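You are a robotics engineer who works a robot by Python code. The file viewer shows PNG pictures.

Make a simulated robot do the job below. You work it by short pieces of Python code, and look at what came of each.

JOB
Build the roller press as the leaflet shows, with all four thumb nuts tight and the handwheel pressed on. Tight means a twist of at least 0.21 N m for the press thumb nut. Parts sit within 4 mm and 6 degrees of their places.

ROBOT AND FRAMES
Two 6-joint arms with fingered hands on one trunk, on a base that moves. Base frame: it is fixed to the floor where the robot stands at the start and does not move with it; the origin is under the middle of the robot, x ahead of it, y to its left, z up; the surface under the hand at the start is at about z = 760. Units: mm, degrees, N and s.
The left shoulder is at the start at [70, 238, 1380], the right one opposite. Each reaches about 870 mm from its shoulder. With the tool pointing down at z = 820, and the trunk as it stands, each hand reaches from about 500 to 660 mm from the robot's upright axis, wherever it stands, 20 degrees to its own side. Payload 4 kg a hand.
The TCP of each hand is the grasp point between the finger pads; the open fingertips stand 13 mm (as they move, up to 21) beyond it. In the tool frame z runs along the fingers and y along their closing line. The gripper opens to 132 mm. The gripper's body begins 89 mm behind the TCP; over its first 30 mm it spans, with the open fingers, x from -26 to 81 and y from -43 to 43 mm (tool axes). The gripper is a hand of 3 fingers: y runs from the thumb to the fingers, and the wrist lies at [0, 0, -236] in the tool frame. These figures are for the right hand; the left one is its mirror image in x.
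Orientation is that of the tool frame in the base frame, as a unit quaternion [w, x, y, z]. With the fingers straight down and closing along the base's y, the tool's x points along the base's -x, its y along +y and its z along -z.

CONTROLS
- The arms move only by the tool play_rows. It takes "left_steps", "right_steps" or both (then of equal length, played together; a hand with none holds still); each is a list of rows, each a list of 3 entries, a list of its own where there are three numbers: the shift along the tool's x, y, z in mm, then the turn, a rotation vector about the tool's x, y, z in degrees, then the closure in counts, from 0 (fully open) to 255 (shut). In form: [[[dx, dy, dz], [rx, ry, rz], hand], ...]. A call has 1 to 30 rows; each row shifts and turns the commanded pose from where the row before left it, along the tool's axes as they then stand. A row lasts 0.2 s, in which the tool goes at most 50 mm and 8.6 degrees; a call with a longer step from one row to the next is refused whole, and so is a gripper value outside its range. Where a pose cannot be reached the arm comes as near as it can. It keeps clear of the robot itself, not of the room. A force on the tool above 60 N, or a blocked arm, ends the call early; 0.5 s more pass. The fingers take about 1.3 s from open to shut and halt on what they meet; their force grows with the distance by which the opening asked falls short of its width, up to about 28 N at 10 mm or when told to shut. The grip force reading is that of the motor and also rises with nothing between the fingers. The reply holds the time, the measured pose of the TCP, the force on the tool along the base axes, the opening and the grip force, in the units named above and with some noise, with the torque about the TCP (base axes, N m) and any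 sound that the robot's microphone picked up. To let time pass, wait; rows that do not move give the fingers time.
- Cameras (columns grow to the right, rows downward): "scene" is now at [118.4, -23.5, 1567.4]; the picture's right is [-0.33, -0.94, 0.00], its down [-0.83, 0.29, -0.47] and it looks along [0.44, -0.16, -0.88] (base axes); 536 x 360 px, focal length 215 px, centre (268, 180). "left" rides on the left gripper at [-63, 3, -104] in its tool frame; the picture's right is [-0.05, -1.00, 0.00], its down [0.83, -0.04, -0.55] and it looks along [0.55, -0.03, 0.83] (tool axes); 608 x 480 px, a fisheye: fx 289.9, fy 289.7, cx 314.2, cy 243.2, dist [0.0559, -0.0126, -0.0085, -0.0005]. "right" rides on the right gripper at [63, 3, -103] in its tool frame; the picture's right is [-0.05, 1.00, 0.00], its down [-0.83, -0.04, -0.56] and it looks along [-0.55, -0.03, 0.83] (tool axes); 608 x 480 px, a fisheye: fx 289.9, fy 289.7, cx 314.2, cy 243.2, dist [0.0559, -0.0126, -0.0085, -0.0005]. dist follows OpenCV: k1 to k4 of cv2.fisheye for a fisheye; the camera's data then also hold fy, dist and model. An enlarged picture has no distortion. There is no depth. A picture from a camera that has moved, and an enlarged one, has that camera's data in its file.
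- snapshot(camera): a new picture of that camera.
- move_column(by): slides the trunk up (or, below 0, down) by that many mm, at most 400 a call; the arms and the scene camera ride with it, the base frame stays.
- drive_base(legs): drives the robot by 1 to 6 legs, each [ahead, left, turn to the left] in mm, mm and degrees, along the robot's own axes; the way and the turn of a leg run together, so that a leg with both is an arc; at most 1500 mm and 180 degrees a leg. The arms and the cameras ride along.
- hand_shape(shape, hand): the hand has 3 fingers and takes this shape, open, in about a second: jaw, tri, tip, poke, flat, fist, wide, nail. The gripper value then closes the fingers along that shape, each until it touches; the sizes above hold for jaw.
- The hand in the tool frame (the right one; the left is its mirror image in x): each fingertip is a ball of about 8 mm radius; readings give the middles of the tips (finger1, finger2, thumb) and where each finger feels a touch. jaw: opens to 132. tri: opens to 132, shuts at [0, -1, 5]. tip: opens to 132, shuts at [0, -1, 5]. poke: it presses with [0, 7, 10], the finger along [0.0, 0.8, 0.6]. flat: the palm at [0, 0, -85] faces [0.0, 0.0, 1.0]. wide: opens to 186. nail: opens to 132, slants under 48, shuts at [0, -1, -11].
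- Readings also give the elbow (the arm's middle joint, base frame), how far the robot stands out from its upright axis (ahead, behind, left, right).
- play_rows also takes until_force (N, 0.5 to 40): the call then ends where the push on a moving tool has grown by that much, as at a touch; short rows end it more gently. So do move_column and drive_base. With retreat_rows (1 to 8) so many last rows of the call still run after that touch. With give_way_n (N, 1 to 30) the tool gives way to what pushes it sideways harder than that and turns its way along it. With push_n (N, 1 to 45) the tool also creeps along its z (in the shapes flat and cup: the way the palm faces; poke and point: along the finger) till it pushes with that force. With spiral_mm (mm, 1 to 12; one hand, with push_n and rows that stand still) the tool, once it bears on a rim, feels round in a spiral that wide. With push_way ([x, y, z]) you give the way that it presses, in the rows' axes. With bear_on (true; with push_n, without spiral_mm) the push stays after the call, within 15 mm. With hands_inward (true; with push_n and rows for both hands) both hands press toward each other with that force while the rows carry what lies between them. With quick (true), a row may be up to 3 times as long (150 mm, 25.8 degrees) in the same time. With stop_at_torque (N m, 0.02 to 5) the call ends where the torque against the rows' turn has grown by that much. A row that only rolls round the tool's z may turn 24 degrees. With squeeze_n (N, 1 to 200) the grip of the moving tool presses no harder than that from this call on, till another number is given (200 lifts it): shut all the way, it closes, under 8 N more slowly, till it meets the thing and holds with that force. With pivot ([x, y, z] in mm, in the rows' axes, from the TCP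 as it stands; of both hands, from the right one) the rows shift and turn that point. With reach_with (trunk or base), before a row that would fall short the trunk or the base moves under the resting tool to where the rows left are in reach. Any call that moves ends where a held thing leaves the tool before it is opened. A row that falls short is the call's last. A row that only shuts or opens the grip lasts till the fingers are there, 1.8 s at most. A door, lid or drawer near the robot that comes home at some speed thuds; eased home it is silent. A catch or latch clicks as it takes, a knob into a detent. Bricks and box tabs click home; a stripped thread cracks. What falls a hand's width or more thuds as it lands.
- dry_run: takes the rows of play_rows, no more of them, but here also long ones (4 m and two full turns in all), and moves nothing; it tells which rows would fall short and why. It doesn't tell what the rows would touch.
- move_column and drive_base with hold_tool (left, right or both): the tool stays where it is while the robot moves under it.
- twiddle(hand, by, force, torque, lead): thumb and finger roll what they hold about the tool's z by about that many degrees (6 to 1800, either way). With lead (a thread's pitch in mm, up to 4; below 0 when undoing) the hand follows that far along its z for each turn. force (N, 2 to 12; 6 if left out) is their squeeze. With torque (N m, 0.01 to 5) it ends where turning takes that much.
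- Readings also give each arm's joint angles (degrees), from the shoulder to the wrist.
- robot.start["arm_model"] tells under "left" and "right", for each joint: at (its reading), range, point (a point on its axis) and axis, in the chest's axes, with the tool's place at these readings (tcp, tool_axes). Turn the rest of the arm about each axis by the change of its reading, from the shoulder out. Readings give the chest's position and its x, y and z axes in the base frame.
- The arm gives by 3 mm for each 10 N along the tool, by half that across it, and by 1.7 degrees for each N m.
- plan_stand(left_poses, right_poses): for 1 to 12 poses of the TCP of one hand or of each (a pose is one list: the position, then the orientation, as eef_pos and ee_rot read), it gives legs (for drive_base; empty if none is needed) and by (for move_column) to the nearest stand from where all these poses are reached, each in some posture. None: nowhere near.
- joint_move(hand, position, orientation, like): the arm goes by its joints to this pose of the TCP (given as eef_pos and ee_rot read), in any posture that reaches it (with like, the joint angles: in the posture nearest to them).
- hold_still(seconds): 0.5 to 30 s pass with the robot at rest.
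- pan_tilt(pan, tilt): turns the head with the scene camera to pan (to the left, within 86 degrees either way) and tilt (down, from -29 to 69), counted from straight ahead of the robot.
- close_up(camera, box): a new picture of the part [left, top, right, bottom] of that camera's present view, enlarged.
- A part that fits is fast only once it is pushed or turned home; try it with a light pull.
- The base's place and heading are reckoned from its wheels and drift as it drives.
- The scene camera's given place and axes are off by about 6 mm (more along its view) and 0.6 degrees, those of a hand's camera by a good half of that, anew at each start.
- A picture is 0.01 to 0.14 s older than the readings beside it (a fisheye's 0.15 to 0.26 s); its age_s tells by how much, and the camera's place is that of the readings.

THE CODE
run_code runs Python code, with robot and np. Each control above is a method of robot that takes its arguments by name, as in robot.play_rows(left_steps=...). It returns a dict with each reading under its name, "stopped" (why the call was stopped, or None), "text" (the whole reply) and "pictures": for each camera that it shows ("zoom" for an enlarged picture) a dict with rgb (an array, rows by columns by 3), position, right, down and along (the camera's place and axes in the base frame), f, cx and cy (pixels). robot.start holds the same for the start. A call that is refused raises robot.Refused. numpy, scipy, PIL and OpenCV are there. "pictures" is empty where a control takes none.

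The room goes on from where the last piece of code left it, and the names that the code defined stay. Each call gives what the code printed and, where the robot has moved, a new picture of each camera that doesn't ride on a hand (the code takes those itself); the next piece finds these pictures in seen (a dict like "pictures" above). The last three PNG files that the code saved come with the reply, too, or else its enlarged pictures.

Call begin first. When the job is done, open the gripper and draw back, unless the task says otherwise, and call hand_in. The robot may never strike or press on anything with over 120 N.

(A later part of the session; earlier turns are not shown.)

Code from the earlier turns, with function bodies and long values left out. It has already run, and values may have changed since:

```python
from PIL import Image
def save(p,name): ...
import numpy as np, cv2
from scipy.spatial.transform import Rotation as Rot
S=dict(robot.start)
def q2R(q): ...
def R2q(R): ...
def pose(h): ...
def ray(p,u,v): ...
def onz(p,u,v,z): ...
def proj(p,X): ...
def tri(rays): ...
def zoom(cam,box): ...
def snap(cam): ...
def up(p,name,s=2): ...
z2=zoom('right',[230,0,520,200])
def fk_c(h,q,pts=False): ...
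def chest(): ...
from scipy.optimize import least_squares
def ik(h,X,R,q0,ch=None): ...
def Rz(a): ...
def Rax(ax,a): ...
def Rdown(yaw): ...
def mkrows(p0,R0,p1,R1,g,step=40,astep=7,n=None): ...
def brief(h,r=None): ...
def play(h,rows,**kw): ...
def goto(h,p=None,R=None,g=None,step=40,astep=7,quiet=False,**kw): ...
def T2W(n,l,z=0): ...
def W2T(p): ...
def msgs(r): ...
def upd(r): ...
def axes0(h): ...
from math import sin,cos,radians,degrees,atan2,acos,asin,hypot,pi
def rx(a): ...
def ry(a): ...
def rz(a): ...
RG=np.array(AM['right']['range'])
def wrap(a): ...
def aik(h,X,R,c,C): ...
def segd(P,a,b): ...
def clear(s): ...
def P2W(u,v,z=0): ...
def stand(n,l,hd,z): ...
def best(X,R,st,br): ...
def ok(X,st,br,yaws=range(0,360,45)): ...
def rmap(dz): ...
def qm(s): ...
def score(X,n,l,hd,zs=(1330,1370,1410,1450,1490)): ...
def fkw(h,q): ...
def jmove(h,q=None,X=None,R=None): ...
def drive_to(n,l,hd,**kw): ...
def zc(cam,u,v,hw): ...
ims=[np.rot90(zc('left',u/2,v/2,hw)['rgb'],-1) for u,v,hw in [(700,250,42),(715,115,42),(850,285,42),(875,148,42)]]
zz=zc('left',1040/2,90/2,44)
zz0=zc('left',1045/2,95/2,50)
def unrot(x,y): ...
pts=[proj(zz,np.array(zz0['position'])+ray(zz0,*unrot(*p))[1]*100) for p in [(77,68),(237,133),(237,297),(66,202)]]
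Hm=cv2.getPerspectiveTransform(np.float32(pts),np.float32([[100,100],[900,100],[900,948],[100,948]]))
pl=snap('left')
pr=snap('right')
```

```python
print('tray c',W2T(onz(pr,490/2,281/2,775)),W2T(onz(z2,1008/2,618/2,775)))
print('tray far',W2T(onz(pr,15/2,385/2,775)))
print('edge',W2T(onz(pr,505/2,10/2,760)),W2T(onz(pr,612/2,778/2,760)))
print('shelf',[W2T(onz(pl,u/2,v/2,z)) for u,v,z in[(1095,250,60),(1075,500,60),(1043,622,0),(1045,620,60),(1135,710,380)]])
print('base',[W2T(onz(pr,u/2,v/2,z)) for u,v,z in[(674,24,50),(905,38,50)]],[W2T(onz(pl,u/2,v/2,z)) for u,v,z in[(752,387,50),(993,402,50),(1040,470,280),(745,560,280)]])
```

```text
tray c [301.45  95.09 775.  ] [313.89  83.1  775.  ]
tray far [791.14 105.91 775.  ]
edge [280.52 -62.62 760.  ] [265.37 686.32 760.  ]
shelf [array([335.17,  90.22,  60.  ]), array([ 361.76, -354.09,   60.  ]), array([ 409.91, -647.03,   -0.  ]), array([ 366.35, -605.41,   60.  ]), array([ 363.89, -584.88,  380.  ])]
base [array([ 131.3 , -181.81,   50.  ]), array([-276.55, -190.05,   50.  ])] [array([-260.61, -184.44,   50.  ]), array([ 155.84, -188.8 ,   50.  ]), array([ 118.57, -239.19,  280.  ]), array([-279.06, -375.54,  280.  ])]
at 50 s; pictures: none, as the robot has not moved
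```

```python
TF={'o':np.zeros(3),'a':-19.6}
def T2W(n,l,z=0): return TF['o']+Rz(TF['a'])@np.array([n,l,z],float)
def W2T(p): return Rz(-TF['a'])@(np.array(p,float)-TF['o'])
def setTF(Tpt,Wpt,a):
    TF['a']=a; o=np.array(Wpt,float)-Rz(a)@np.array([Tpt[0],Tpt[1],0.]); o[2]=0; TF['o']=o
EAT=np.array([(n,l,z) for l in np.linspace(108,530,22) for n,z in[(468,1025),(430,960),(390,890),(350,825),(495,900)]],float)
def clear(s): 
    a,b,c=W2T(s['S']),W2T(s['E']),W2T(s['W']); return min(segd(EAT,a,b),segd(EAT,b,c))-65
def clear_hand(X,R):
    w=lambda v:W2T(X+R@np.array(v,float))
    return min(segd(EAT,w([0,0,-236]),w([0,0,-90]))-55,segd(EAT,w([0,0,-100]),w([75,0,-110]))-30,segd(EAT,w([0,45,-80]),w([0,75,5]))-25,segd(EAT,w([0,-45,-80]),w([0,-75,5]))-20)
def stand(n,l,hd,z): return T2W(n,l,z),Rz(TF['a']+hd)
def drive_to(n,l,hd=90,**kw):
    x,y,h=S['robot x, y, heading'];T=T2W(n,l);d=Rz(-h)@(T-np.array([x,y,0]));dh=wrap(TF['a']+hd-h)
    legs=[]
    if np.hypot(d[0],d[1])>1: legs.append([float(d[0]),float(d[1]),0.])
    if abs(dh)>1.0: legs.append([0.,0.,float(dh)])
    if legs: upd(robot.drive_base(legs=legs,**kw))
    x,y,h=S['robot x, y, heading'];print('stand',W2T([x,y,0])[:2],round(h-TF['a'],1),'t',S['t'],S['stopped'])
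setTF((313.9,83.1),onz(pr,490/2,281/2,775),-19.6+1.3)
PCT=np.array([686.5,272,0]);PA=-14.8
def P2T(u,v,z=0): return PCT+Rz(PA)@np.array([v,-u,z],float)
def sol0(X,R,st,h='right',br='dn0'):
    for s in aik(h,X,R,*st):
        if s['br']==br: return s
def val(X,R,st):
    s=sol0(X,R,st)
    if s is None: return -99,-99,-99
    m=qm(s);c=clear(s);return min(m,c/3),m,c
def plan(ptsT,n0=100,ls=range(-640,200,20),zs=range(1290,1495,20),R=None):
    b=(-100,)
    for l in ls:
        for z in zs:
            st=stand(n0,l,90,z);v=[val(T2W(*p),Rdown(0) if R is None else R,st) for p in ptsT];m=min(a[0] for a in v)
            if m>b[0]: b=(round(m,1),l,z,round(min(a[1] for a in v)),round(min(a[2] for a in v)))
    return b
for nm,pts in [('L low',[P2T(-77,0,z) for z in(810,970)]),('R low',[P2T(77,0,z) for z in(810,970)]),('L',[P2T(-77,v,z) for z in(870,950) for v in(-28,28)]),('R',[P2T(77,v,z) for z in(870,950) for v in(-28,28)]),('mid',[P2T(0,0,z) for z in(820,940)]),('front',[P2T(0,-78,z) for z in(830,940)]),('back',[P2T(0,78,z) for z in(830,940)]),('all',[P2T(u,v,z) for z in(870,950) for v in(-28,28) for u in(-77,77)]),
  ('tfar',[(790,-230,z) for z in(775,900)]),('tmid',[(660,0,z) for z in(775,900)]),('tnear',[(400,-100,z) for z in(775,900)])]:
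    print(nm,plan(pts))
```

```text
L low (np.float64(35.1), -20, 1390, 35, 108)
R low (np.float64(35.9), -140, 1430, 36, 108)
L (np.float64(42.0), 0, 1410, 42, 151)
R (np.float64(41.6), -120, 1470, 42, 125)
mid (np.float64(39.7), -60, 1430, 40, 122)
front (np.float64(28.0), -100, 1290, 29, 84)
back (np.float64(36.9), -120, 1310, 37, 149)
all (np.float64(2.1), -40, 1490, 2, 125)
tfar (np.float64(27.3), -580, 1290, 27, 397)
tmid (np.float64(43.1), -340, 1390, 43, 156)
tnear (np.float64(31.9), -360, 1490, 32, 151)
at 50 s; pictures: none, as the robot has not moved
```

```python
def qm(s):
    q=s['q'];mg=np.minimum(q-RG[:,0],RG[:,1]-q);mg[2]=mg[6]=mg[4]=99;mg[3]=min(q[3]-22,144-q[3]);mg[1]=min(mg[1],88-q[1]);return mg.min()
for nm,pts in [('L low',[P2T(-77,0,z) for z in(810,970)]),('R low',[P2T(77,0,z) for z in(810,970)]),('L',[P2T(-77,v,z) for z in(870,950) for v in(-28,28)]),('R',[P2T(77,v,z) for z in(870,950) for v in(-28,28)]),('mid',[P2T(0,0,z) for z in(820,940)]),('front',[P2T(0,-78,z) for z in(830,940)]),('back',[P2T(0,78,z) for z in(830,940)]),('all',[P2T(u,v,z) for z in(870,950) for v in(-28,28) for u in(-77,77)]),
  ('tfar',[(790,-230,z) for z in(775,900)]),('tmid',[(660,0,z) for z in(775,900)]),('tnear',[(400,-100,z) for z in(775,900)])]:
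    b=plan(pts);print(nm,b,[sol0(T2W(*p),Rdown(TF['a']+PA),stand(100,b[1],90,b[2]))['q'].round() for p in pts[:2]])
```

```text
L low (np.float64(24.1), -60, 1390, 24, 96) [array([ 15.,  41.,   0.,  46.,  42., -72., -14.]), array([  3.,  62.,   0.,  77.,  62., -86.,   3.])]
R low (np.float64(27.4), -200, 1410, 27, 98) [array([  9.,  39.,   0.,  55.,  41., -71.,  -8.]), array([ -3.,  61.,   0.,  85.,  61., -84.,  10.])]
L (np.float64(28.9), -40, 1430, 29, 132) [array([  5.,  44.,   0.,  63.,  46., -76.,  -4.]), array([  9.,  47.,   0.,  51.,  49., -72., -14.])]
R (np.float64(32.1), -180, 1470, 32, 118) [array([  3.,  39.,   0.,  64.,  41., -73.,  -2.]), array([  5.,  42.,   0.,  54.,  46., -69., -10.])]
mid (np.float64(30.7), -120, 1410, 31, 104) [array([  9.,  41.,   0.,  54.,  43., -71.,  -9.]), array([ -2.,  57.,   0.,  78.,  58., -82.,   5.])]
front (np.float64(27.4), 0, 1490, 30, 82) [array([-14.,  37.,   0.,  71.,  42., -62.,   2.]), array([-28.,  58.,   0.,  95.,  56., -65.,  19.])]
back (np.float64(24.4), -160, 1330, 24, 124) [array([ 19.,  49.,   0.,  46.,  47., -79., -17.]), array([ 13.,  62.,   0.,  65.,  59., -90.,  -7.])]
all (np.float64(-0.0), -40, 1490, 0, 125) [array([ 13.,  37.,   0.,  45.,  40., -67., -13.]), array([-28.,  50.,   0.,  82.,  54., -57.,   7.])]
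tfar (np.float64(16.3), -600, 1290, 16, 397) [array([ 14.,  53.,   0.,  44.,  53., -75., -22.]), array([ -1.,  72.,   0.,  66.,  74., -82.,  -8.])]
tmid (np.float64(32.1), -380, 1390, 32, 156) [array([  5.,  38.,   0.,  56.,  41., -69.,  -7.]), array([ -6.,  56.,   0.,  83.,  57., -80.,   9.])]
tnear (np.float64(31.9), -360, 1490, 32, 151) [array([-19.,   9.,   0.,  82.,  10., -63.,  13.]), array([-27.,  16.,   0., 111.,  14., -83.,  20.])]
at 50 s; pictures: none, as the robot has not moved
```

```python
class Bad(Exception): pass
def chk(p0,R0,p1,R1,h='right',st=None,mmin=2,cmin=10):
    st=st or chest(); rv=Rot.from_matrix(R0.T@R1).as_rotvec();mm=99;cc=999;q7=None
    for t in np.linspace(0,1,13)[1:]:
        X=p0+(p1-p0)*t;R=R0@Rot.from_rotvec(rv*t).as_matrix();s=sol0(X,R,st,h)
        if s is None: raise Bad('no ik at %.2f'%t)
        q=s['q']
        if q7 is not None and abs(q[6]-q7)>100 or abs(q[6])>171: raise Bad('q7 %s'%q)
        q7=q[6];mm=min(mm,qm(s));cc=min(cc,clear(s),clear_hand(X,R))
    if mm<mmin or cc<cmin: raise Bad('margin %.1f clear %.1f q %s'%(mm,cc,q))
    return mm,cc
def RT(yaw): return Rdown(TF['a']+yaw)
def mv(p=None,R=None,g=None,**kw):
    p0,R0=pose('right');p=p0 if p is None else np.array(p,float);R=R0 if R is None else R
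    chk(p0,R0,p,R);return goto('right',p,R,g,**kw)
def column(z):
    d=z-S['chest position'][2]
    d=min(d,S['trunk travel left (down, up)'][1]-1)
    if abs(d)>2: upd(robot.move_column(by=float(d)))
mv(T2W(230,-50,1005))
mv(T2W(520,-60,1005),RT(0))
print(S['right_joint angles'])
drive_to(80,-400)
pr=snap('right');up(pr,'a.png')
pl=snap('left');up(pl,'b.png')
```

```text
right t 51.7 pos [ 194.2 -112.3 1005.2] yaw 70.9 z [0.002, 0.001, -1.0] F [0.5, -0.7, 1.4] T [0.03, -0.01, 0.05] w 132.0 gf 0.0 stop None
right t 55.4 pos [ 469.1 -210.6 1003.4] yaw -18.3 z [-0.004, -0.001, -1.0] F [-0.1, -0.3, 0.8] T [0.01, 0.03, 0.0] w 132.0 gf 0.0 stop None
[-15.1, 63.7, 0.0, 86.0, 64.9, -73.2, -4.9]
stand [  80.28 -399.94] 90.4 t 57.3 None
at 57 s; pictures: scene, a.png, b.png
```

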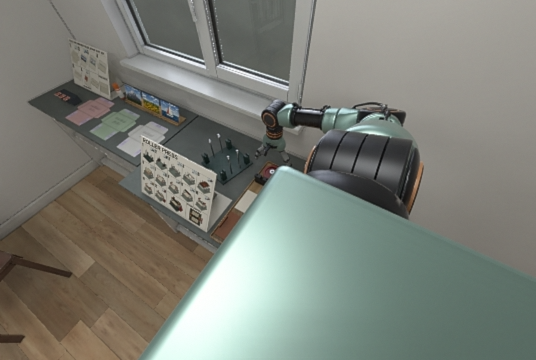

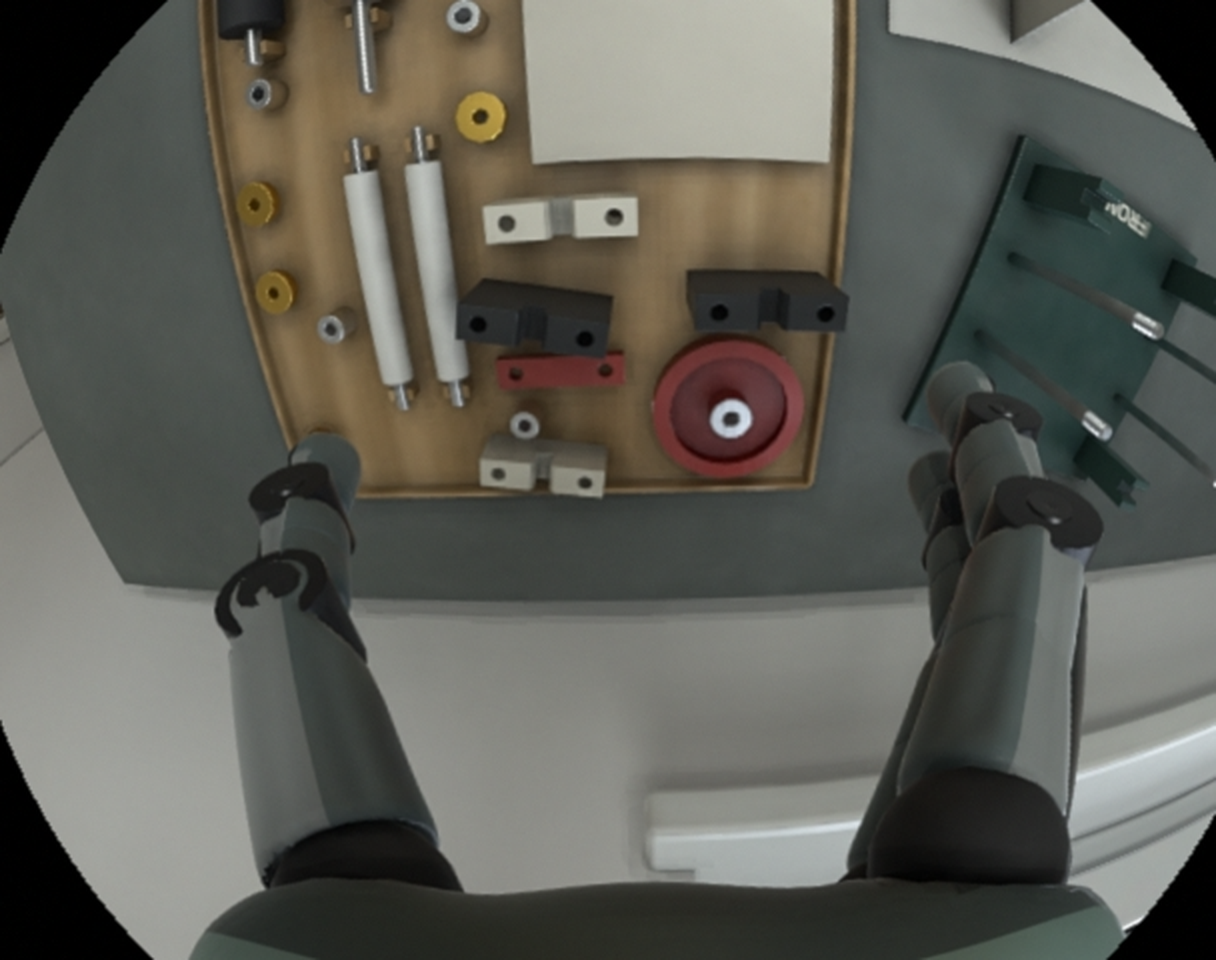

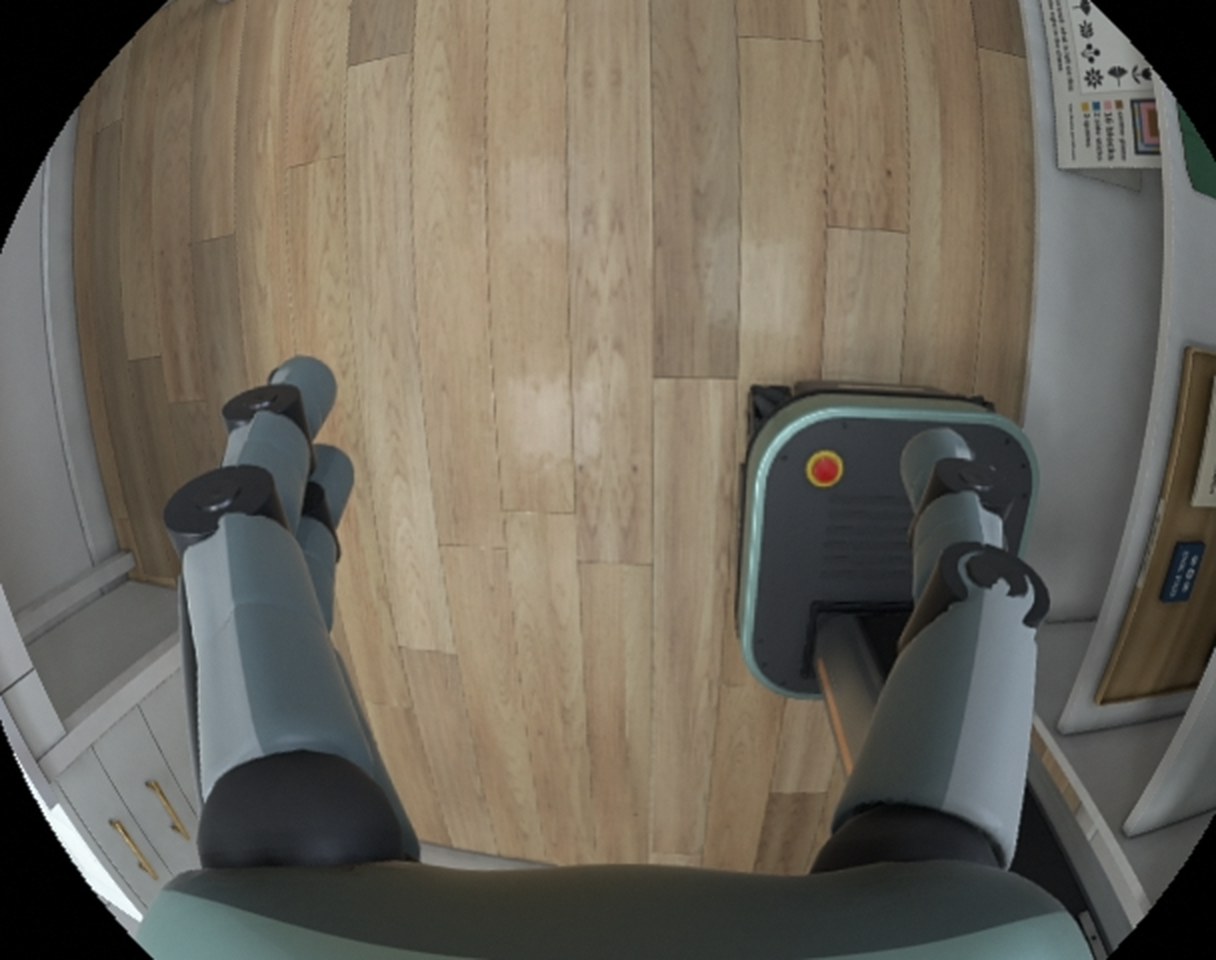

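```python
z=zc('right',275,185,62);up(z,'a.png')
z=zc('right',372,185,62);up(z,'b.png')
print('shelf',[W2T(onz(pl,u/2,v/2,z)) for u,v,z in[(1035,250,60),(1025,420,60),(1060,728,380),(1125,830,640)]])
```

```text
shelf [array([347.29,  73.22,  60.  ]), array([ 358.7 , -210.27,   60.  ]), array([ 355.33, -593.69,  380.  ]), array([ 279.75, -519.51,  640.  ])]
at 57 s; pictures: a.png, b.png
```

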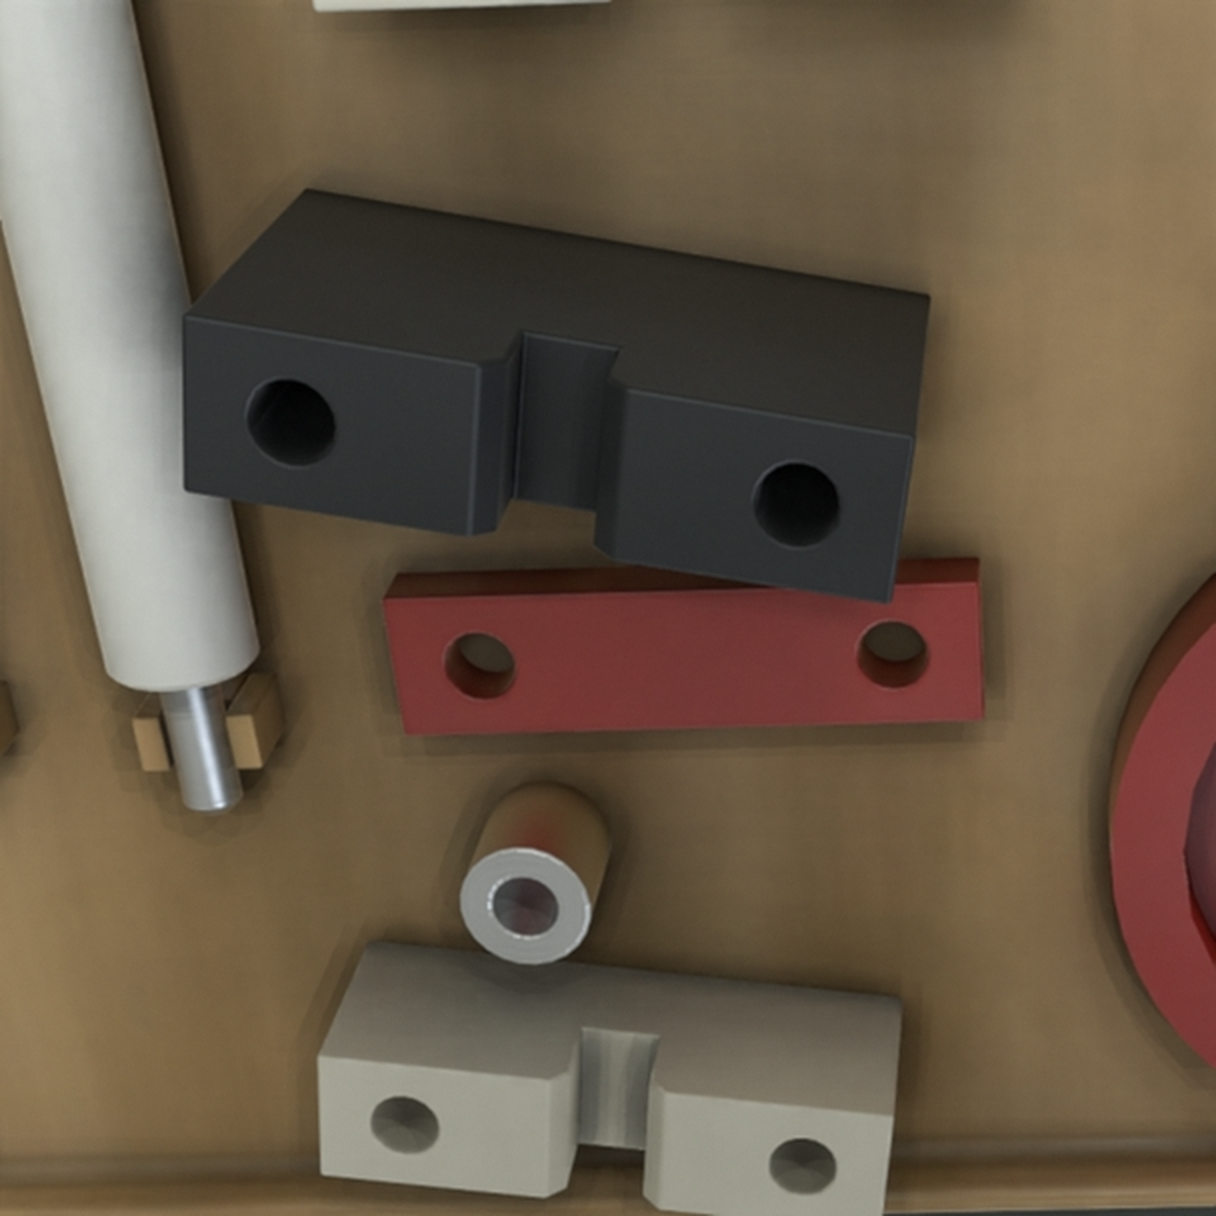

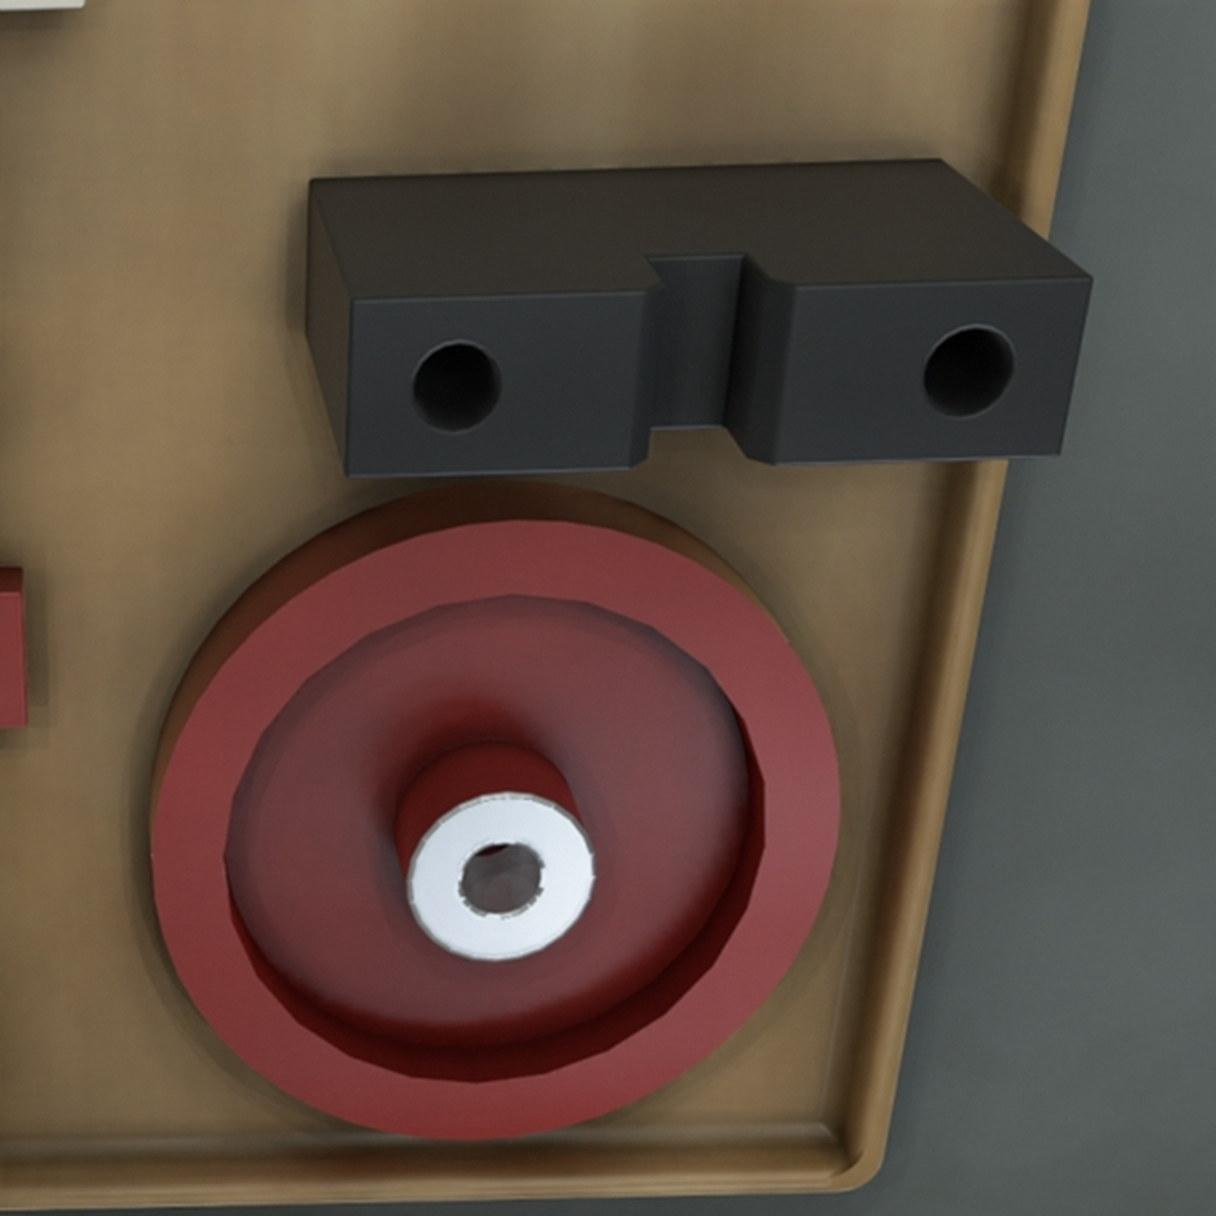

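```python
from scipy.ndimage import map_coordinates,gaussian_filter
CAL={'right':np.zeros(6),'left':np.zeros(6)}
def fix(p,cal):
    q=dict(p);M=np.array([p['right'],p['down'],p['along']]).T
    U,_,V=np.linalg.svd(M);M=U@V
    q['position']=np.array(p['position'])+M@cal[:3];M=M@Rot.from_rotvec(np.radians(cal[3:])).as_matrix()
    q['right'],q['down'],q['along']=M.T;q['raw']=p;return q
def projN(p,X):
    X=np.asarray(X,float)-p['position'];x,y,z=X@p['right'],X@p['down'],X@p['along']
    if p.get('model')=='fisheye':
        r=np.hypot(x,y)+1e-12;th=np.arctan2(r,z);k=p['dist'];s=th*(1+k[0]*th**2+k[1]*th**4+k[2]*th**6+k[3]*th**8)/r
        return np.stack([p['cx']+p['f']*x*s,p['cy']+p['fy']*y*s],-1)
    return np.stack([p['cx']+p['f']*x/z,p['cy']+p['f']*y/z],-1)
FULL={}
def full(cam='right'):
    FULL[cam]=fix(snap(cam),CAL[cam]);return FULL[cam]
def view(X,half,cam='right',new=False):
    p=full(cam) if new or cam not in FULL else FULL[cam]
    X=np.array(X,float);u,v=projN(p,X);hw=max(12,290*half/np.linalg.norm(X-p['position']))
    if not(4<u<604 and 4<v<476): return None
    return fix(zc(cam,u,v,hw),CAL[cam])
def samp(p,X,ch=None):
    uv=projN(p,X).astype(np.float32);sh=uv.shape[:-1]
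    uv=uv.reshape(sh[0],-1,2)
    return cv2.remap(p['rgb'].astype(np.float32),uv[...,0]-PXO,uv[...,1]-PXO,cv2.INTER_LINEAR).reshape(*sh,3)
PXO=0.5
def ortho(p,C,half,res=None,a=None,grid=10,N=600):
    a=TF['a'] if a is None else a; hx,hy=(half,half) if np.isscalar(half) else half
    res=res or 2*max(hx,hy)/N
    xs=np.arange(-hx,hx,res)+res/2;ys=np.arange(-hy,hy,res)+res/2
    e1=Rz(a)@[0,-1,0];e2=Rz(a)@[-1,0,0]
    X=np.array(C,float)+xs[None,:,None]*e1+ys[:,None,None]*e2
    im=np.ascontiguousarray(np.clip(samp(p,X),0,255).astype(np.uint8))
    if grid:
        for gx in np.arange(-int(hx/grid)*grid,hx,grid):
            for gy in np.arange(-int(hy/grid)*grid,hy,grid):
                cv2.drawMarker(im,(int((gx+hx)/res),int((gy+hy)/res)),(0,255,255) if gx or gy else (255,0,255),cv2.MARKER_CROSS,5 if gx or gy else 15,1)
    return im
def fitc(p,X,r,pol,span=2.5,nrm=(0,0,1),it=3,wt=(1,1,1),arc=None):
    # pol=+1: brighter outside the circle, -1: brighter inside, 0: any
    X=np.array(X,float);nrm=np.array(nrm,float);e1=np.cross(nrm,[0,1,.001]);e1/=np.linalg.norm(e1);e2=np.cross(nrm,e1)
    a=np.linspace(0,2*pi,72,endpoint=False)
    if arc is not None: a=np.radians(np.linspace(*arc,60))
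    D=np.cos(a)[:,None]*e1+np.sin(a)[:,None]*e2;rr0=r
    for k in range(it):
        rs=np.arange(max(.3,r-span),r+span,.04)
        I=samp(p,X+D[:,None,:]*rs[None,:,None])
        if pol==0: G=np.linalg.norm(gaussian_filter(I,(0.5,4,0),order=(0,1,0),mode='nearest'),axis=-1)
        else: G=pol*gaussian_filter(I@np.array(wt,float)/3,(0.5,4),order=(0,1),mode='nearest')
        j=G.argmax(1);w=G.max(1);pts=D@np.c_[e1,e2]*rs[j][:,None]
        w=np.clip(w/ (np.median(w)+1e-9),0,1)
        s=least_squares(lambda v:w*(np.linalg.norm(pts-v[:2],axis=1)-v[2]),[0,0,r],loss='cauchy',f_scale=.15)
        X=X+s.x[0]*e1+s.x[1]*e2;r=s.x[2];span=max(.8,span*.55)
    return X,r,float(np.median(np.abs(s.fun)))
def grid_save(ims,name,cols=3):
    h=max(i.shape[0] for i in ims);w=max(i.shape[1] for i in ims);rows=(len(ims)+cols-1)//cols;cols=min(cols,len(ims))
    G=np.zeros((rows*h,cols*w,3),np.uint8)
    for k,i in enumerate(ims): G[k//cols*h:k//cols*h+i.shape[0],k%cols*w:k%cols*w+i.shape[1]]=i
    Image.fromarray(G).save(name)
def drawc(im,X,r,C,half,a=None):
    a=TF['a'] if a is None else a;res=2*half/im.shape[1];d=Rz(-a)@(np.array(X)-C)
    cv2.circle(im,(int(((half-d[1])/res-.5)*16),int(((half-d[0])/res-.5)*16)),int(r/res*16),(255,0,0),1,cv2.LINE_AA,4);return im
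pr=full()
FE={'hub':[onz(pr,731/2,418/2,790),13,-1],'b1':[onz(pr,506/2,222/2,795),4.6,1],'b2':[onz(pr,614/2,216/2,795),4.6,1],'nut':[onz(pr,480/2,117/2,775),4,1],'b3':[onz(pr,498/2,473/2,795),4.6,1],'b4':[onz(pr,584/2,482/2,795),4.6,1]}
OBS=[]
def observe(span=3):
    full();ims=[]
    for k,(X,r,pol) in FE.items():
        p=view(X,22)
        if p is None: continue
        c,rr,e=fitc(p,X,r,pol,span)
        ims.append(drawc(ortho(p,X,18,N=300,grid=0),c,rr,X,18));print(k,W2T(c),round(rr,2),round(e,3))
        if e<.12 and abs(rr-r)<1: OBS.append((k,{a:b for a,b in p['raw'].items() if a!='rgb'},projN(p,c)))
    return ims
grid_save(observe(),'a.png')
```

```text
hub [752.49  21.69 790.  ] 12.65 0.094
b1 [ 630.17 -102.4   795.  ] 4.82 0.028
b2 [630.05 -45.73 795.  ] 4.83 0.025
nut [ 571.25 -116.42  775.  ] 4.53 0.133
b3 [ 785.71 -126.62  795.  ] 4.77 0.024
b4 [794.14 -70.75 795.  ] 4.78 0.018
at 57 s; pictures: a.png
```

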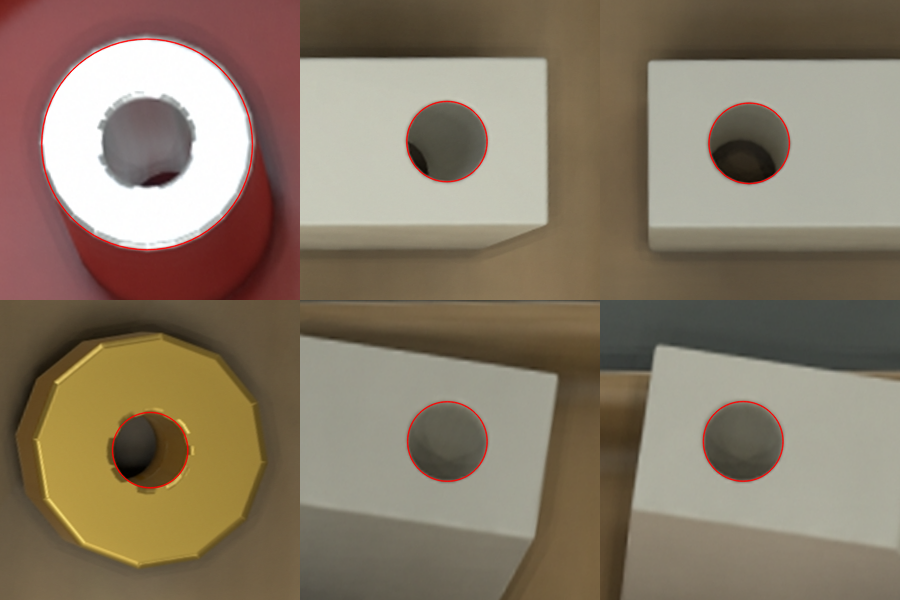

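```python
del FE['nut']
for k in('b1','b2','b3','b4'):FE[k][1]=4.75
def still(s=.5): return upd(robot.hold_still(seconds=s))
def refit():
    for k in FE:
        rs=[ray(fix(p,CAL['right']),*uv) for kk,p,uv in OBS if kk==k]
        if len(rs)>1: FE[k][0]=tri(rs)[0]
column(1440)
allim=[]
for n,l,z,yaw in[(660,-60,890,0),(670,-50,890,80),(680,-60,890,160),(670,-60,980,160),(660,-60,980,0),(660,-50,900,-85)]:
    mv(T2W(n,l,z),RT(yaw),quiet=True);still();print('--',yaw);allim+=observe(4)[:5];refit()
grid_save([cv2.resize(i,(200,200)) for i in allim],'a.png',5)
```

```text
-- 0
hub [751.14  20.23 790.  ] 12.34 0.071
b1 [ 628.18 -104.54  795.  ] 4.89 0.027
b2 [627.99 -47.23 795.  ] 4.91 0.025
b3 [ 785.97 -129.18  795.  ] 4.85 0.031
b4 [794.5  -72.52 795.  ] 4.85 0.016
-- 80
hub [751.    22.54 783.88] 12.98 0.076
b1 [ 627.74 -104.85  789.44] 4.03 0.051
b2 [633.66 -46.37 769.32] 2.54 0.155
b3 [ 780.94 -128.94  796.52] 4.84 0.028
b4 [790.39 -72.48 794.93] 4.86 0.023
Traceback (most recent call last):
  File "code27", line 12, in <module>
    mv(T2W(n,l,z),RT(yaw),quiet=True);still();print('--',yaw);allim+=observe(4)[:5];refit()
    ~~^^^^^^^^^^^^^^^^^^^^^^^^^^^^^^^
  File "code24", line 16, in mv
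    chk(p0,R0,p,R);return goto('right',p,R,g,**kw)
    ~~~^^^^^^^^^^^
  File "code24", line 9, in chk
    if q7 is not None and abs(q[6]-q7)>100 or abs(q[6])>171: raise Bad('q7 %s'%q)
                                                             ^^^^^^^^^^^^^^^^^^^^
Bad: q7 [ -10.12   53.95    0.     71.68   58.09  -69.51 -175.51]
at 63 s; pictures: scene, 088_zoom.png, 089_zoom.png, 090_zoom.png
```

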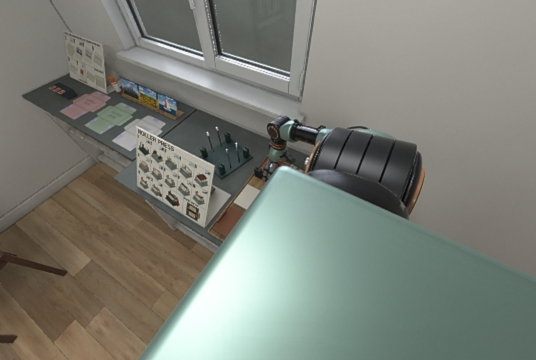

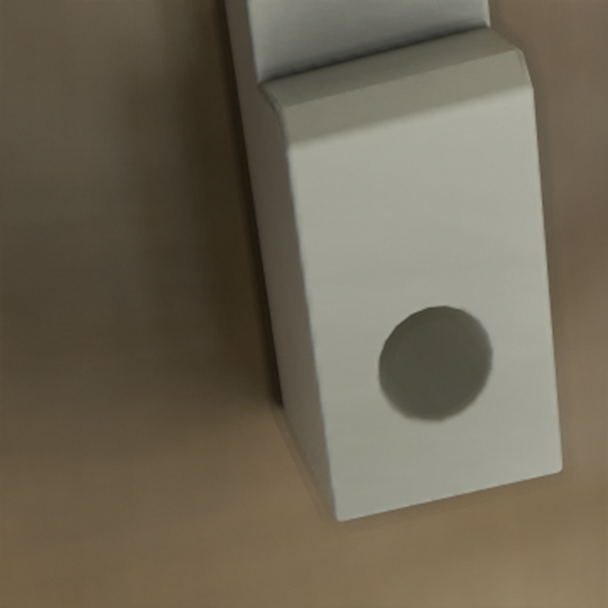

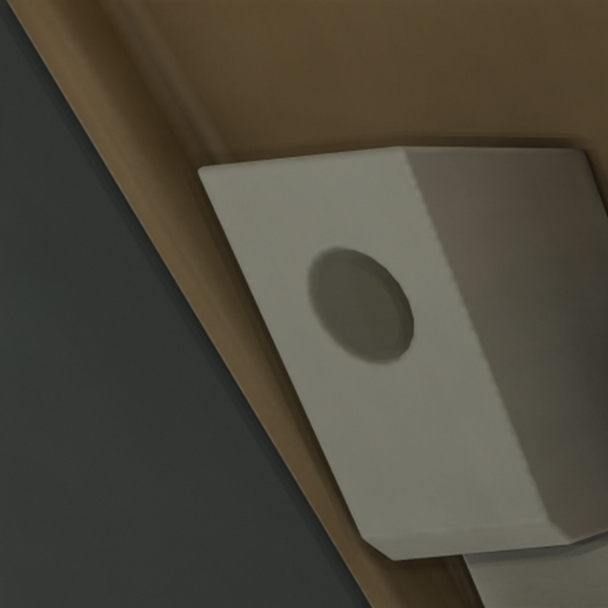

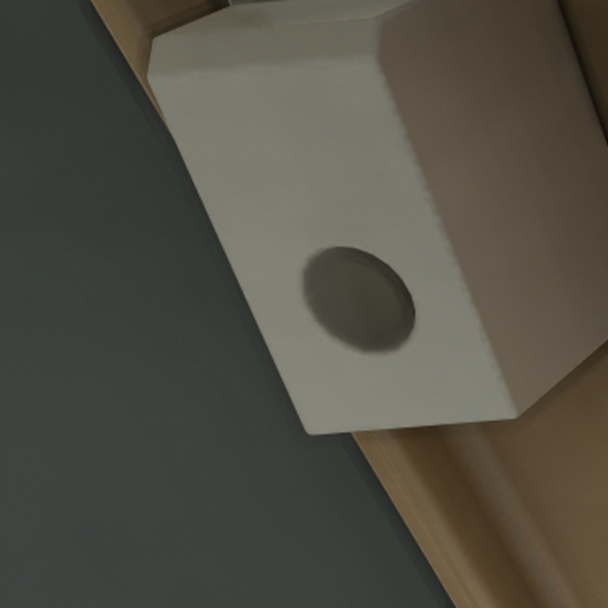

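```python
def findc(p,X,r,pol,search=8,nrm=(0,0,1),wt=(1,1,1),span=1.2):
    X=np.array(X,float);nrm=np.array(nrm,float);e1=np.cross(nrm,[0,1,.001]);e1/=np.linalg.norm(e1);e2=np.cross(nrm,e1)
    res=.2;n=int((search+r+2)/res);xs=np.arange(-n,n+1)*res
    I=samp(p,X+xs[None,:,None]*e1+xs[:,None,None]*e2)@np.array(wt,float)/3
    gx=gaussian_filter(I,1.5,order=(0,1));gy=gaussian_filter(I,1.5,order=(1,0));m=np.hypot(gx,gy);k=1/(m+max(.3,np.percentile(m,90)*.5));gx*=k;gy*=k
    t=int((r+1.5)/res);tx=np.arange(-t,t+1)*res;TX,TY=np.meshgrid(tx,tx);RR=np.hypot(TX,TY)+1e-6;Wt=np.exp(-((RR-r)/.4)**2/2)
    sc=pol*(cv2.filter2D(gx,-1,Wt*TX/RR)+cv2.filter2D(gy,-1,Wt*TY/RR));sc[np.hypot(*np.meshgrid(xs,xs))>search]=-1e9
    i,j=np.unravel_index(sc.argmax(),sc.shape)
    return fitc(p,X+xs[j]*e1+xs[i]*e2,r,pol,span,nrm,wt=wt)
OBS=[o for i,o in enumerate(OBS) if not(o[0]=='nut') and not(i>=10 and o[0] in('b1','b2'))]
print([o[0] for o in OBS])
for k,z in[('hub',786),('b1',793),('b2',793),('b3',793),('b4',793)]:
    p,uv=[(p,uv) for kk,p,uv in OBS if kk==k][0];FE[k][0]=onz(p,*uv,z)
def observe(search=9,only=None):
    full();ims=[]
    for k,(X,r,pol) in FE.items():
        if only and k not in only: continue
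        p=view(X,24)
        if p is None: continue
        c,rr,e=findc(p,X,r,pol,search)
        good=e<.12 and abs(rr-r)<.7
        ims.append(drawc(ortho(p,X,18,N=200,grid=0),c,rr,X,18));print(k,W2T(c),round(rr,2),round(e,3),good)
        if good: OBS.append((k,{a:b for a,b in p['raw'].items() if a!='rgb'},projN(p,c)))
    return ims
allim=observe(only=['b1','b2'])
for n,l,z,yaw in[(680,-60,890,140),(670,-60,980,140),(660,-60,980,30),(660,-50,900,-70),(680,-70,900,-160),(670,-50,970,-120)]:
    mv(T2W(n,l,z),RT(yaw),quiet=True);still();print('--',yaw);allim+=observe()
grid_save(allim,'a.png',6)
```

```text
['hub', 'b1', 'b2', 'b3', 'b4', 'hub', 'b1', 'b2', 'b3', 'b4', 'hub', 'b3', 'b4']
b1 [ 623.73 -103.92  793.  ] 4.96 0.003 True
b2 [623.72 -45.94 793.  ] 4.99 0.004 True
-- 140
hub [748.56  18.54 786.  ] 13.04 0.078 True
b1 [ 620.66 -106.95  793.  ] 4.98 0.017 True
b2 [620.68 -48.96 793.  ] 4.98 0.03 True
b4 [789.08 -74.98 793.  ] 4.93 0.03 True
-- 140
hub [748.3   18.35 786.  ] 13.03 0.046 True
b1 [ 621.8  -106.65  793.  ] 4.93 0.034 True
b2 [621.7  -49.22 793.  ] 4.93 0.002 True
b4 [788.46 -74.8  793.  ] 4.89 0.033 True
-- 30
hub [752.45  23.16 786.  ] 12.52 0.04 True
b1 [ 626.92 -102.4   793.  ] 4.86 0.035 True
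b2 [626.75 -44.89 793.  ] 4.92 0.033 True
b3 [ 784.67 -127.19  793.  ] 4.86 0.04 True
b4 [793.24 -70.52 793.  ] 4.86 0.03 True
-- -70
hub [755.8   17.49 786.  ] 13.04 0.078 True
b1 [ 629.27 -109.83  793.  ] 4.92 0.038 True
b2 [629.06 -51.98 793.  ] 4.96 0.004 True
b3 [ 789.29 -135.33  793.  ] 4.94 0.032 True
b4 [797.89 -77.92 793.  ] 4.94 0.016 True
-- -160
hub [749.68  17.56 786.  ] 13.12 0.038 True
b1 [ 622.15 -108.98  793.  ] 4.96 0.031 True
b2 [622.03 -51.1  793.  ] 4.96 0.027 True
b3 [ 781.7  -134.04  793.  ] 4.93 0.036 True
b4 [790.11 -76.69 793.  ] 4.95 0.035 True
-- -120
hub [752.69  15.78 786.  ] 13.07 0.03 True
b1 [ 626.49 -110.17  793.  ] 4.88 0.032 True
b2 [626.39 -52.88 793.  ] 4.9 0.004 True
b3 [ 784.46 -135.53  793.  ] 4.9 0.032 True
b4 [792.92 -78.7  793.  ] 4.9 0.002 True
at 82 s; pictures: scene, a.png
```

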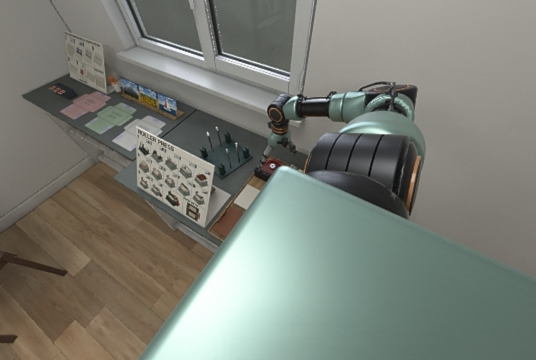

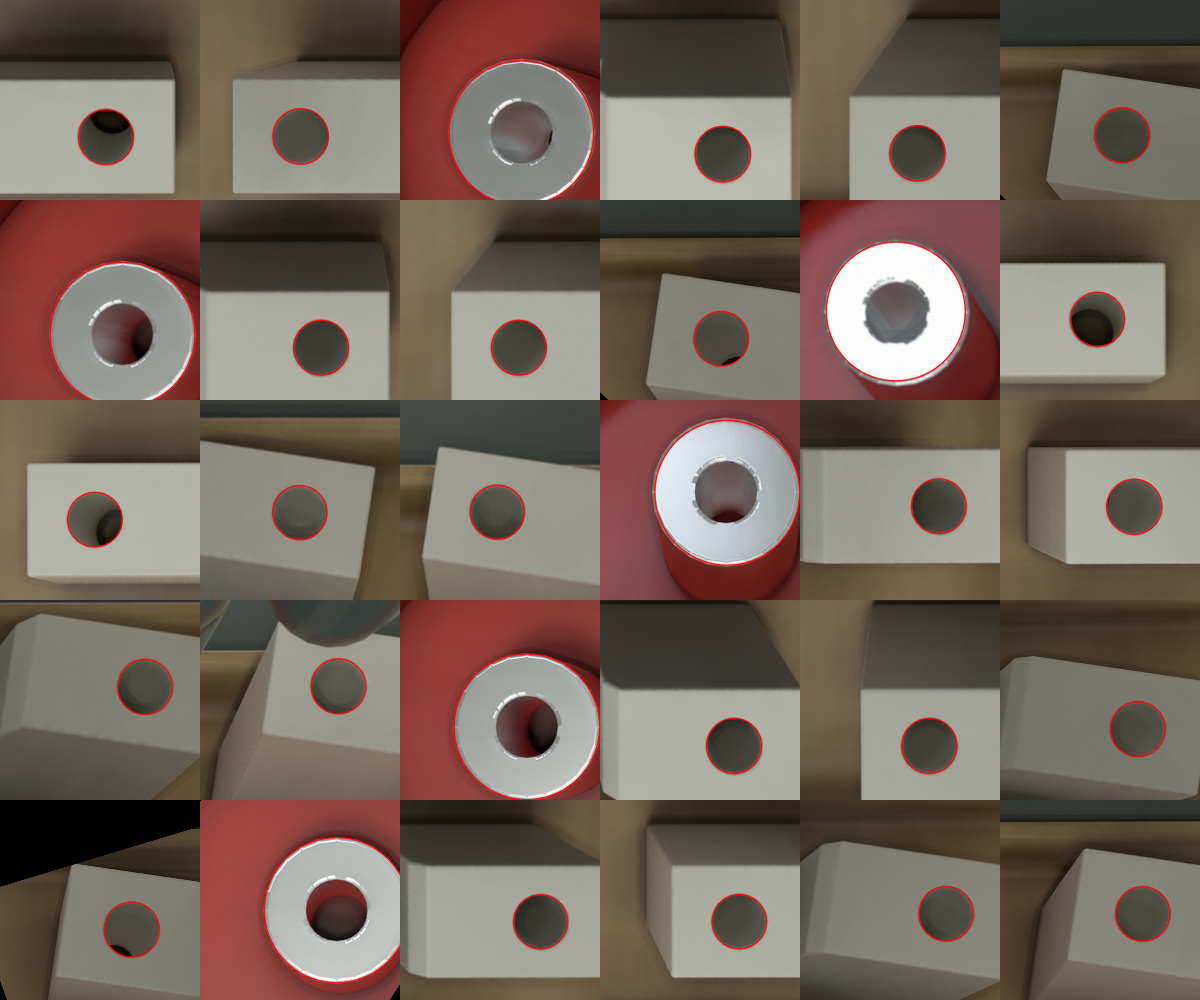

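```python
def bundle(OBS,keys,X0,show=True):
    def f(v):
        out=[]
        for k,p,uv in OBS:
            o,d=ray(fix(p,v[:6]),*uv);X=v[6+3*keys.index(k):9+3*keys.index(k)];out.append(np.cross(X-o,d))
        return np.r_[np.concatenate(out),v[:3]*.03,v[3:6]*.3]
    s=least_squares(f,np.r_[np.zeros(6),np.concatenate(X0)],loss='soft_l1',f_scale=.5)
    e=np.linalg.norm(s.fun[:-6].reshape(-1,3),axis=1)
    if show: print('cal',s.x[:6],'res',e.round(2))
    return s.x[:6],s.x[6:].reshape(-1,3)
keys=list(FE)
cal,Xs=bundle(OBS,keys,[FE[k][0] for k in keys]);CAL['right']=cal
for k,X in zip(keys,Xs):FE[k][0]=X;print(k,W2T(X))
mv(T2W(660,-60,940),RT(-20),quiet=True)
for ax,a in[((0,1,0),25),((0,1,0),-20),((1,0,0),20),((1,0,0),-20)]:
    try: mv(T2W(660,-60,920),Rax(Rz(TF['a'])@ax,a)@RT(0),quiet=True)
    except Bad as e: print(e);continue
    still();print('--',ax,a);observe()
cal,Xs=bundle(OBS,keys,[FE[k][0] for k in keys]);CAL['right']=cal
for k,X in zip(keys,Xs):FE[k][0]=X;print(k,W2T(X))
print(np.linalg.norm(Xs[1]-Xs[2]),np.linalg.norm(Xs[3]-Xs[4]))
mv(T2W(660,-60,960),RT(0))
```

```text
cal [ 2.1  -0.58  2.31  0.33 -1.51  1.34] res [0.18 0.83 0.91 0.7  0.62 0.67 0.26 0.26 0.37 0.48 0.52 0.4  0.08 0.61 0.35 0.14 0.41 0.54 0.37 0.74 0.24 0.21 0.7  0.17 0.25 0.3  0.39 0.19 1.15
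 0.85 0.92 0.34 0.67 0.93 0.66 0.52 0.42 0.53 0.06 0.34 0.23 0.41 0.45]
hub [752.44  14.97 788.29]
b1 [ 625.51 -103.51  798.8 ]
b2 [627.18 -47.94 798.75]
b3 [ 777.79 -132.71  798.4 ]
b4 [788.13 -78.13 797.86]
-- (0, 1, 0) 25
hub [751.64  14.4  788.29] 12.47 0.119 True
b1 [ 625.35 -104.6   798.8 ] 4.79 0.035 True
b2 [626.91 -48.45 798.75] 4.77 0.035 True
b3 [ 779.17 -133.42  798.4 ] 4.77 0.031 True
b4 [788.71 -78.16 797.86] 4.75 0.026 True
-- (0, 1, 0) -20
hub [754.04  17.29 788.29] 12.91 0.036 True
b1 [ 626.79 -101.57  798.8 ] 4.71 0.036 True
b2 [628.56 -46.02 798.75] 4.76 0.018 True
b3 [ 777.96 -130.1   798.4 ] 4.67 0.036 True
b4 [788.85 -75.82 797.86] 4.68 0.039 True
-- (1, 0, 0) 20
hub [749.98  16.69 788.29] 12.14 0.072 False
b1 [ 624.79 -101.7   798.8 ] 4.73 0.038 True
b2 [626.23 -45.86 798.75] 4.78 0.036 True
b3 [ 775.9  -129.88  798.4 ] 4.66 0.038 True
b4 [785.69 -75.51 797.86] 4.65 0.028 True
-- (1, 0, 0) -20
hub [755.95  14.58 788.29] 12.96 0.041 True
b1 [ 628.07 -104.19  798.8 ] 4.75 0.035 True
b2 [629.72 -48.45 798.75] 4.75 0.018 True
b3 [ 782.15 -134.27  798.4 ] 4.78 0.026 True
b4 [792.47 -79.11 797.86] 4.77 0.003 True
cal [-0.56  1.14  0.86  0.43 -0.42 -0.25] res [0.35 0.92 1.03 0.72 0.68 1.1  0.79 0.85 1.07 0.98 0.6  1.11 0.56 0.3  0.51 0.27 0.67 0.95 0.59 0.83 0.4  0.37 0.89 0.08 0.72 0.57 0.84 0.25 0.92
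 0.43 0.67 0.31 0.67 1.19 0.61 0.46 0.32 0.76 0.22 0.6  0.46 0.25 0.49 0.95 0.72 1.01 1.2  1.24 0.38 0.26 0.24 0.66 0.53 0.66 0.67 1.04 1.34 0.94
 0.65 0.82 0.83 0.88]
hub [749.81  17.55 791.19]
b1 [ 627.52 -104.5   802.14]
b2 [627.3  -49.16 802.1 ]
b3 [ 779.52 -128.17  801.92]
b4 [788.42 -73.83 800.71]
55.344965763317255 55.07934024445735
right t 95.3 pos [ 600.  -257.7  960. ] yaw -18.3 z [-0.004, -0.001, -1.0] F [-0.7, 0.0, 1.0] T [0.02, -0.01, 0.01] w 132.1 gf 0.1 stop None
at 95 s; pictures: scene, 172_zoom.png, 173_zoom.png, 174_zoom.png
```

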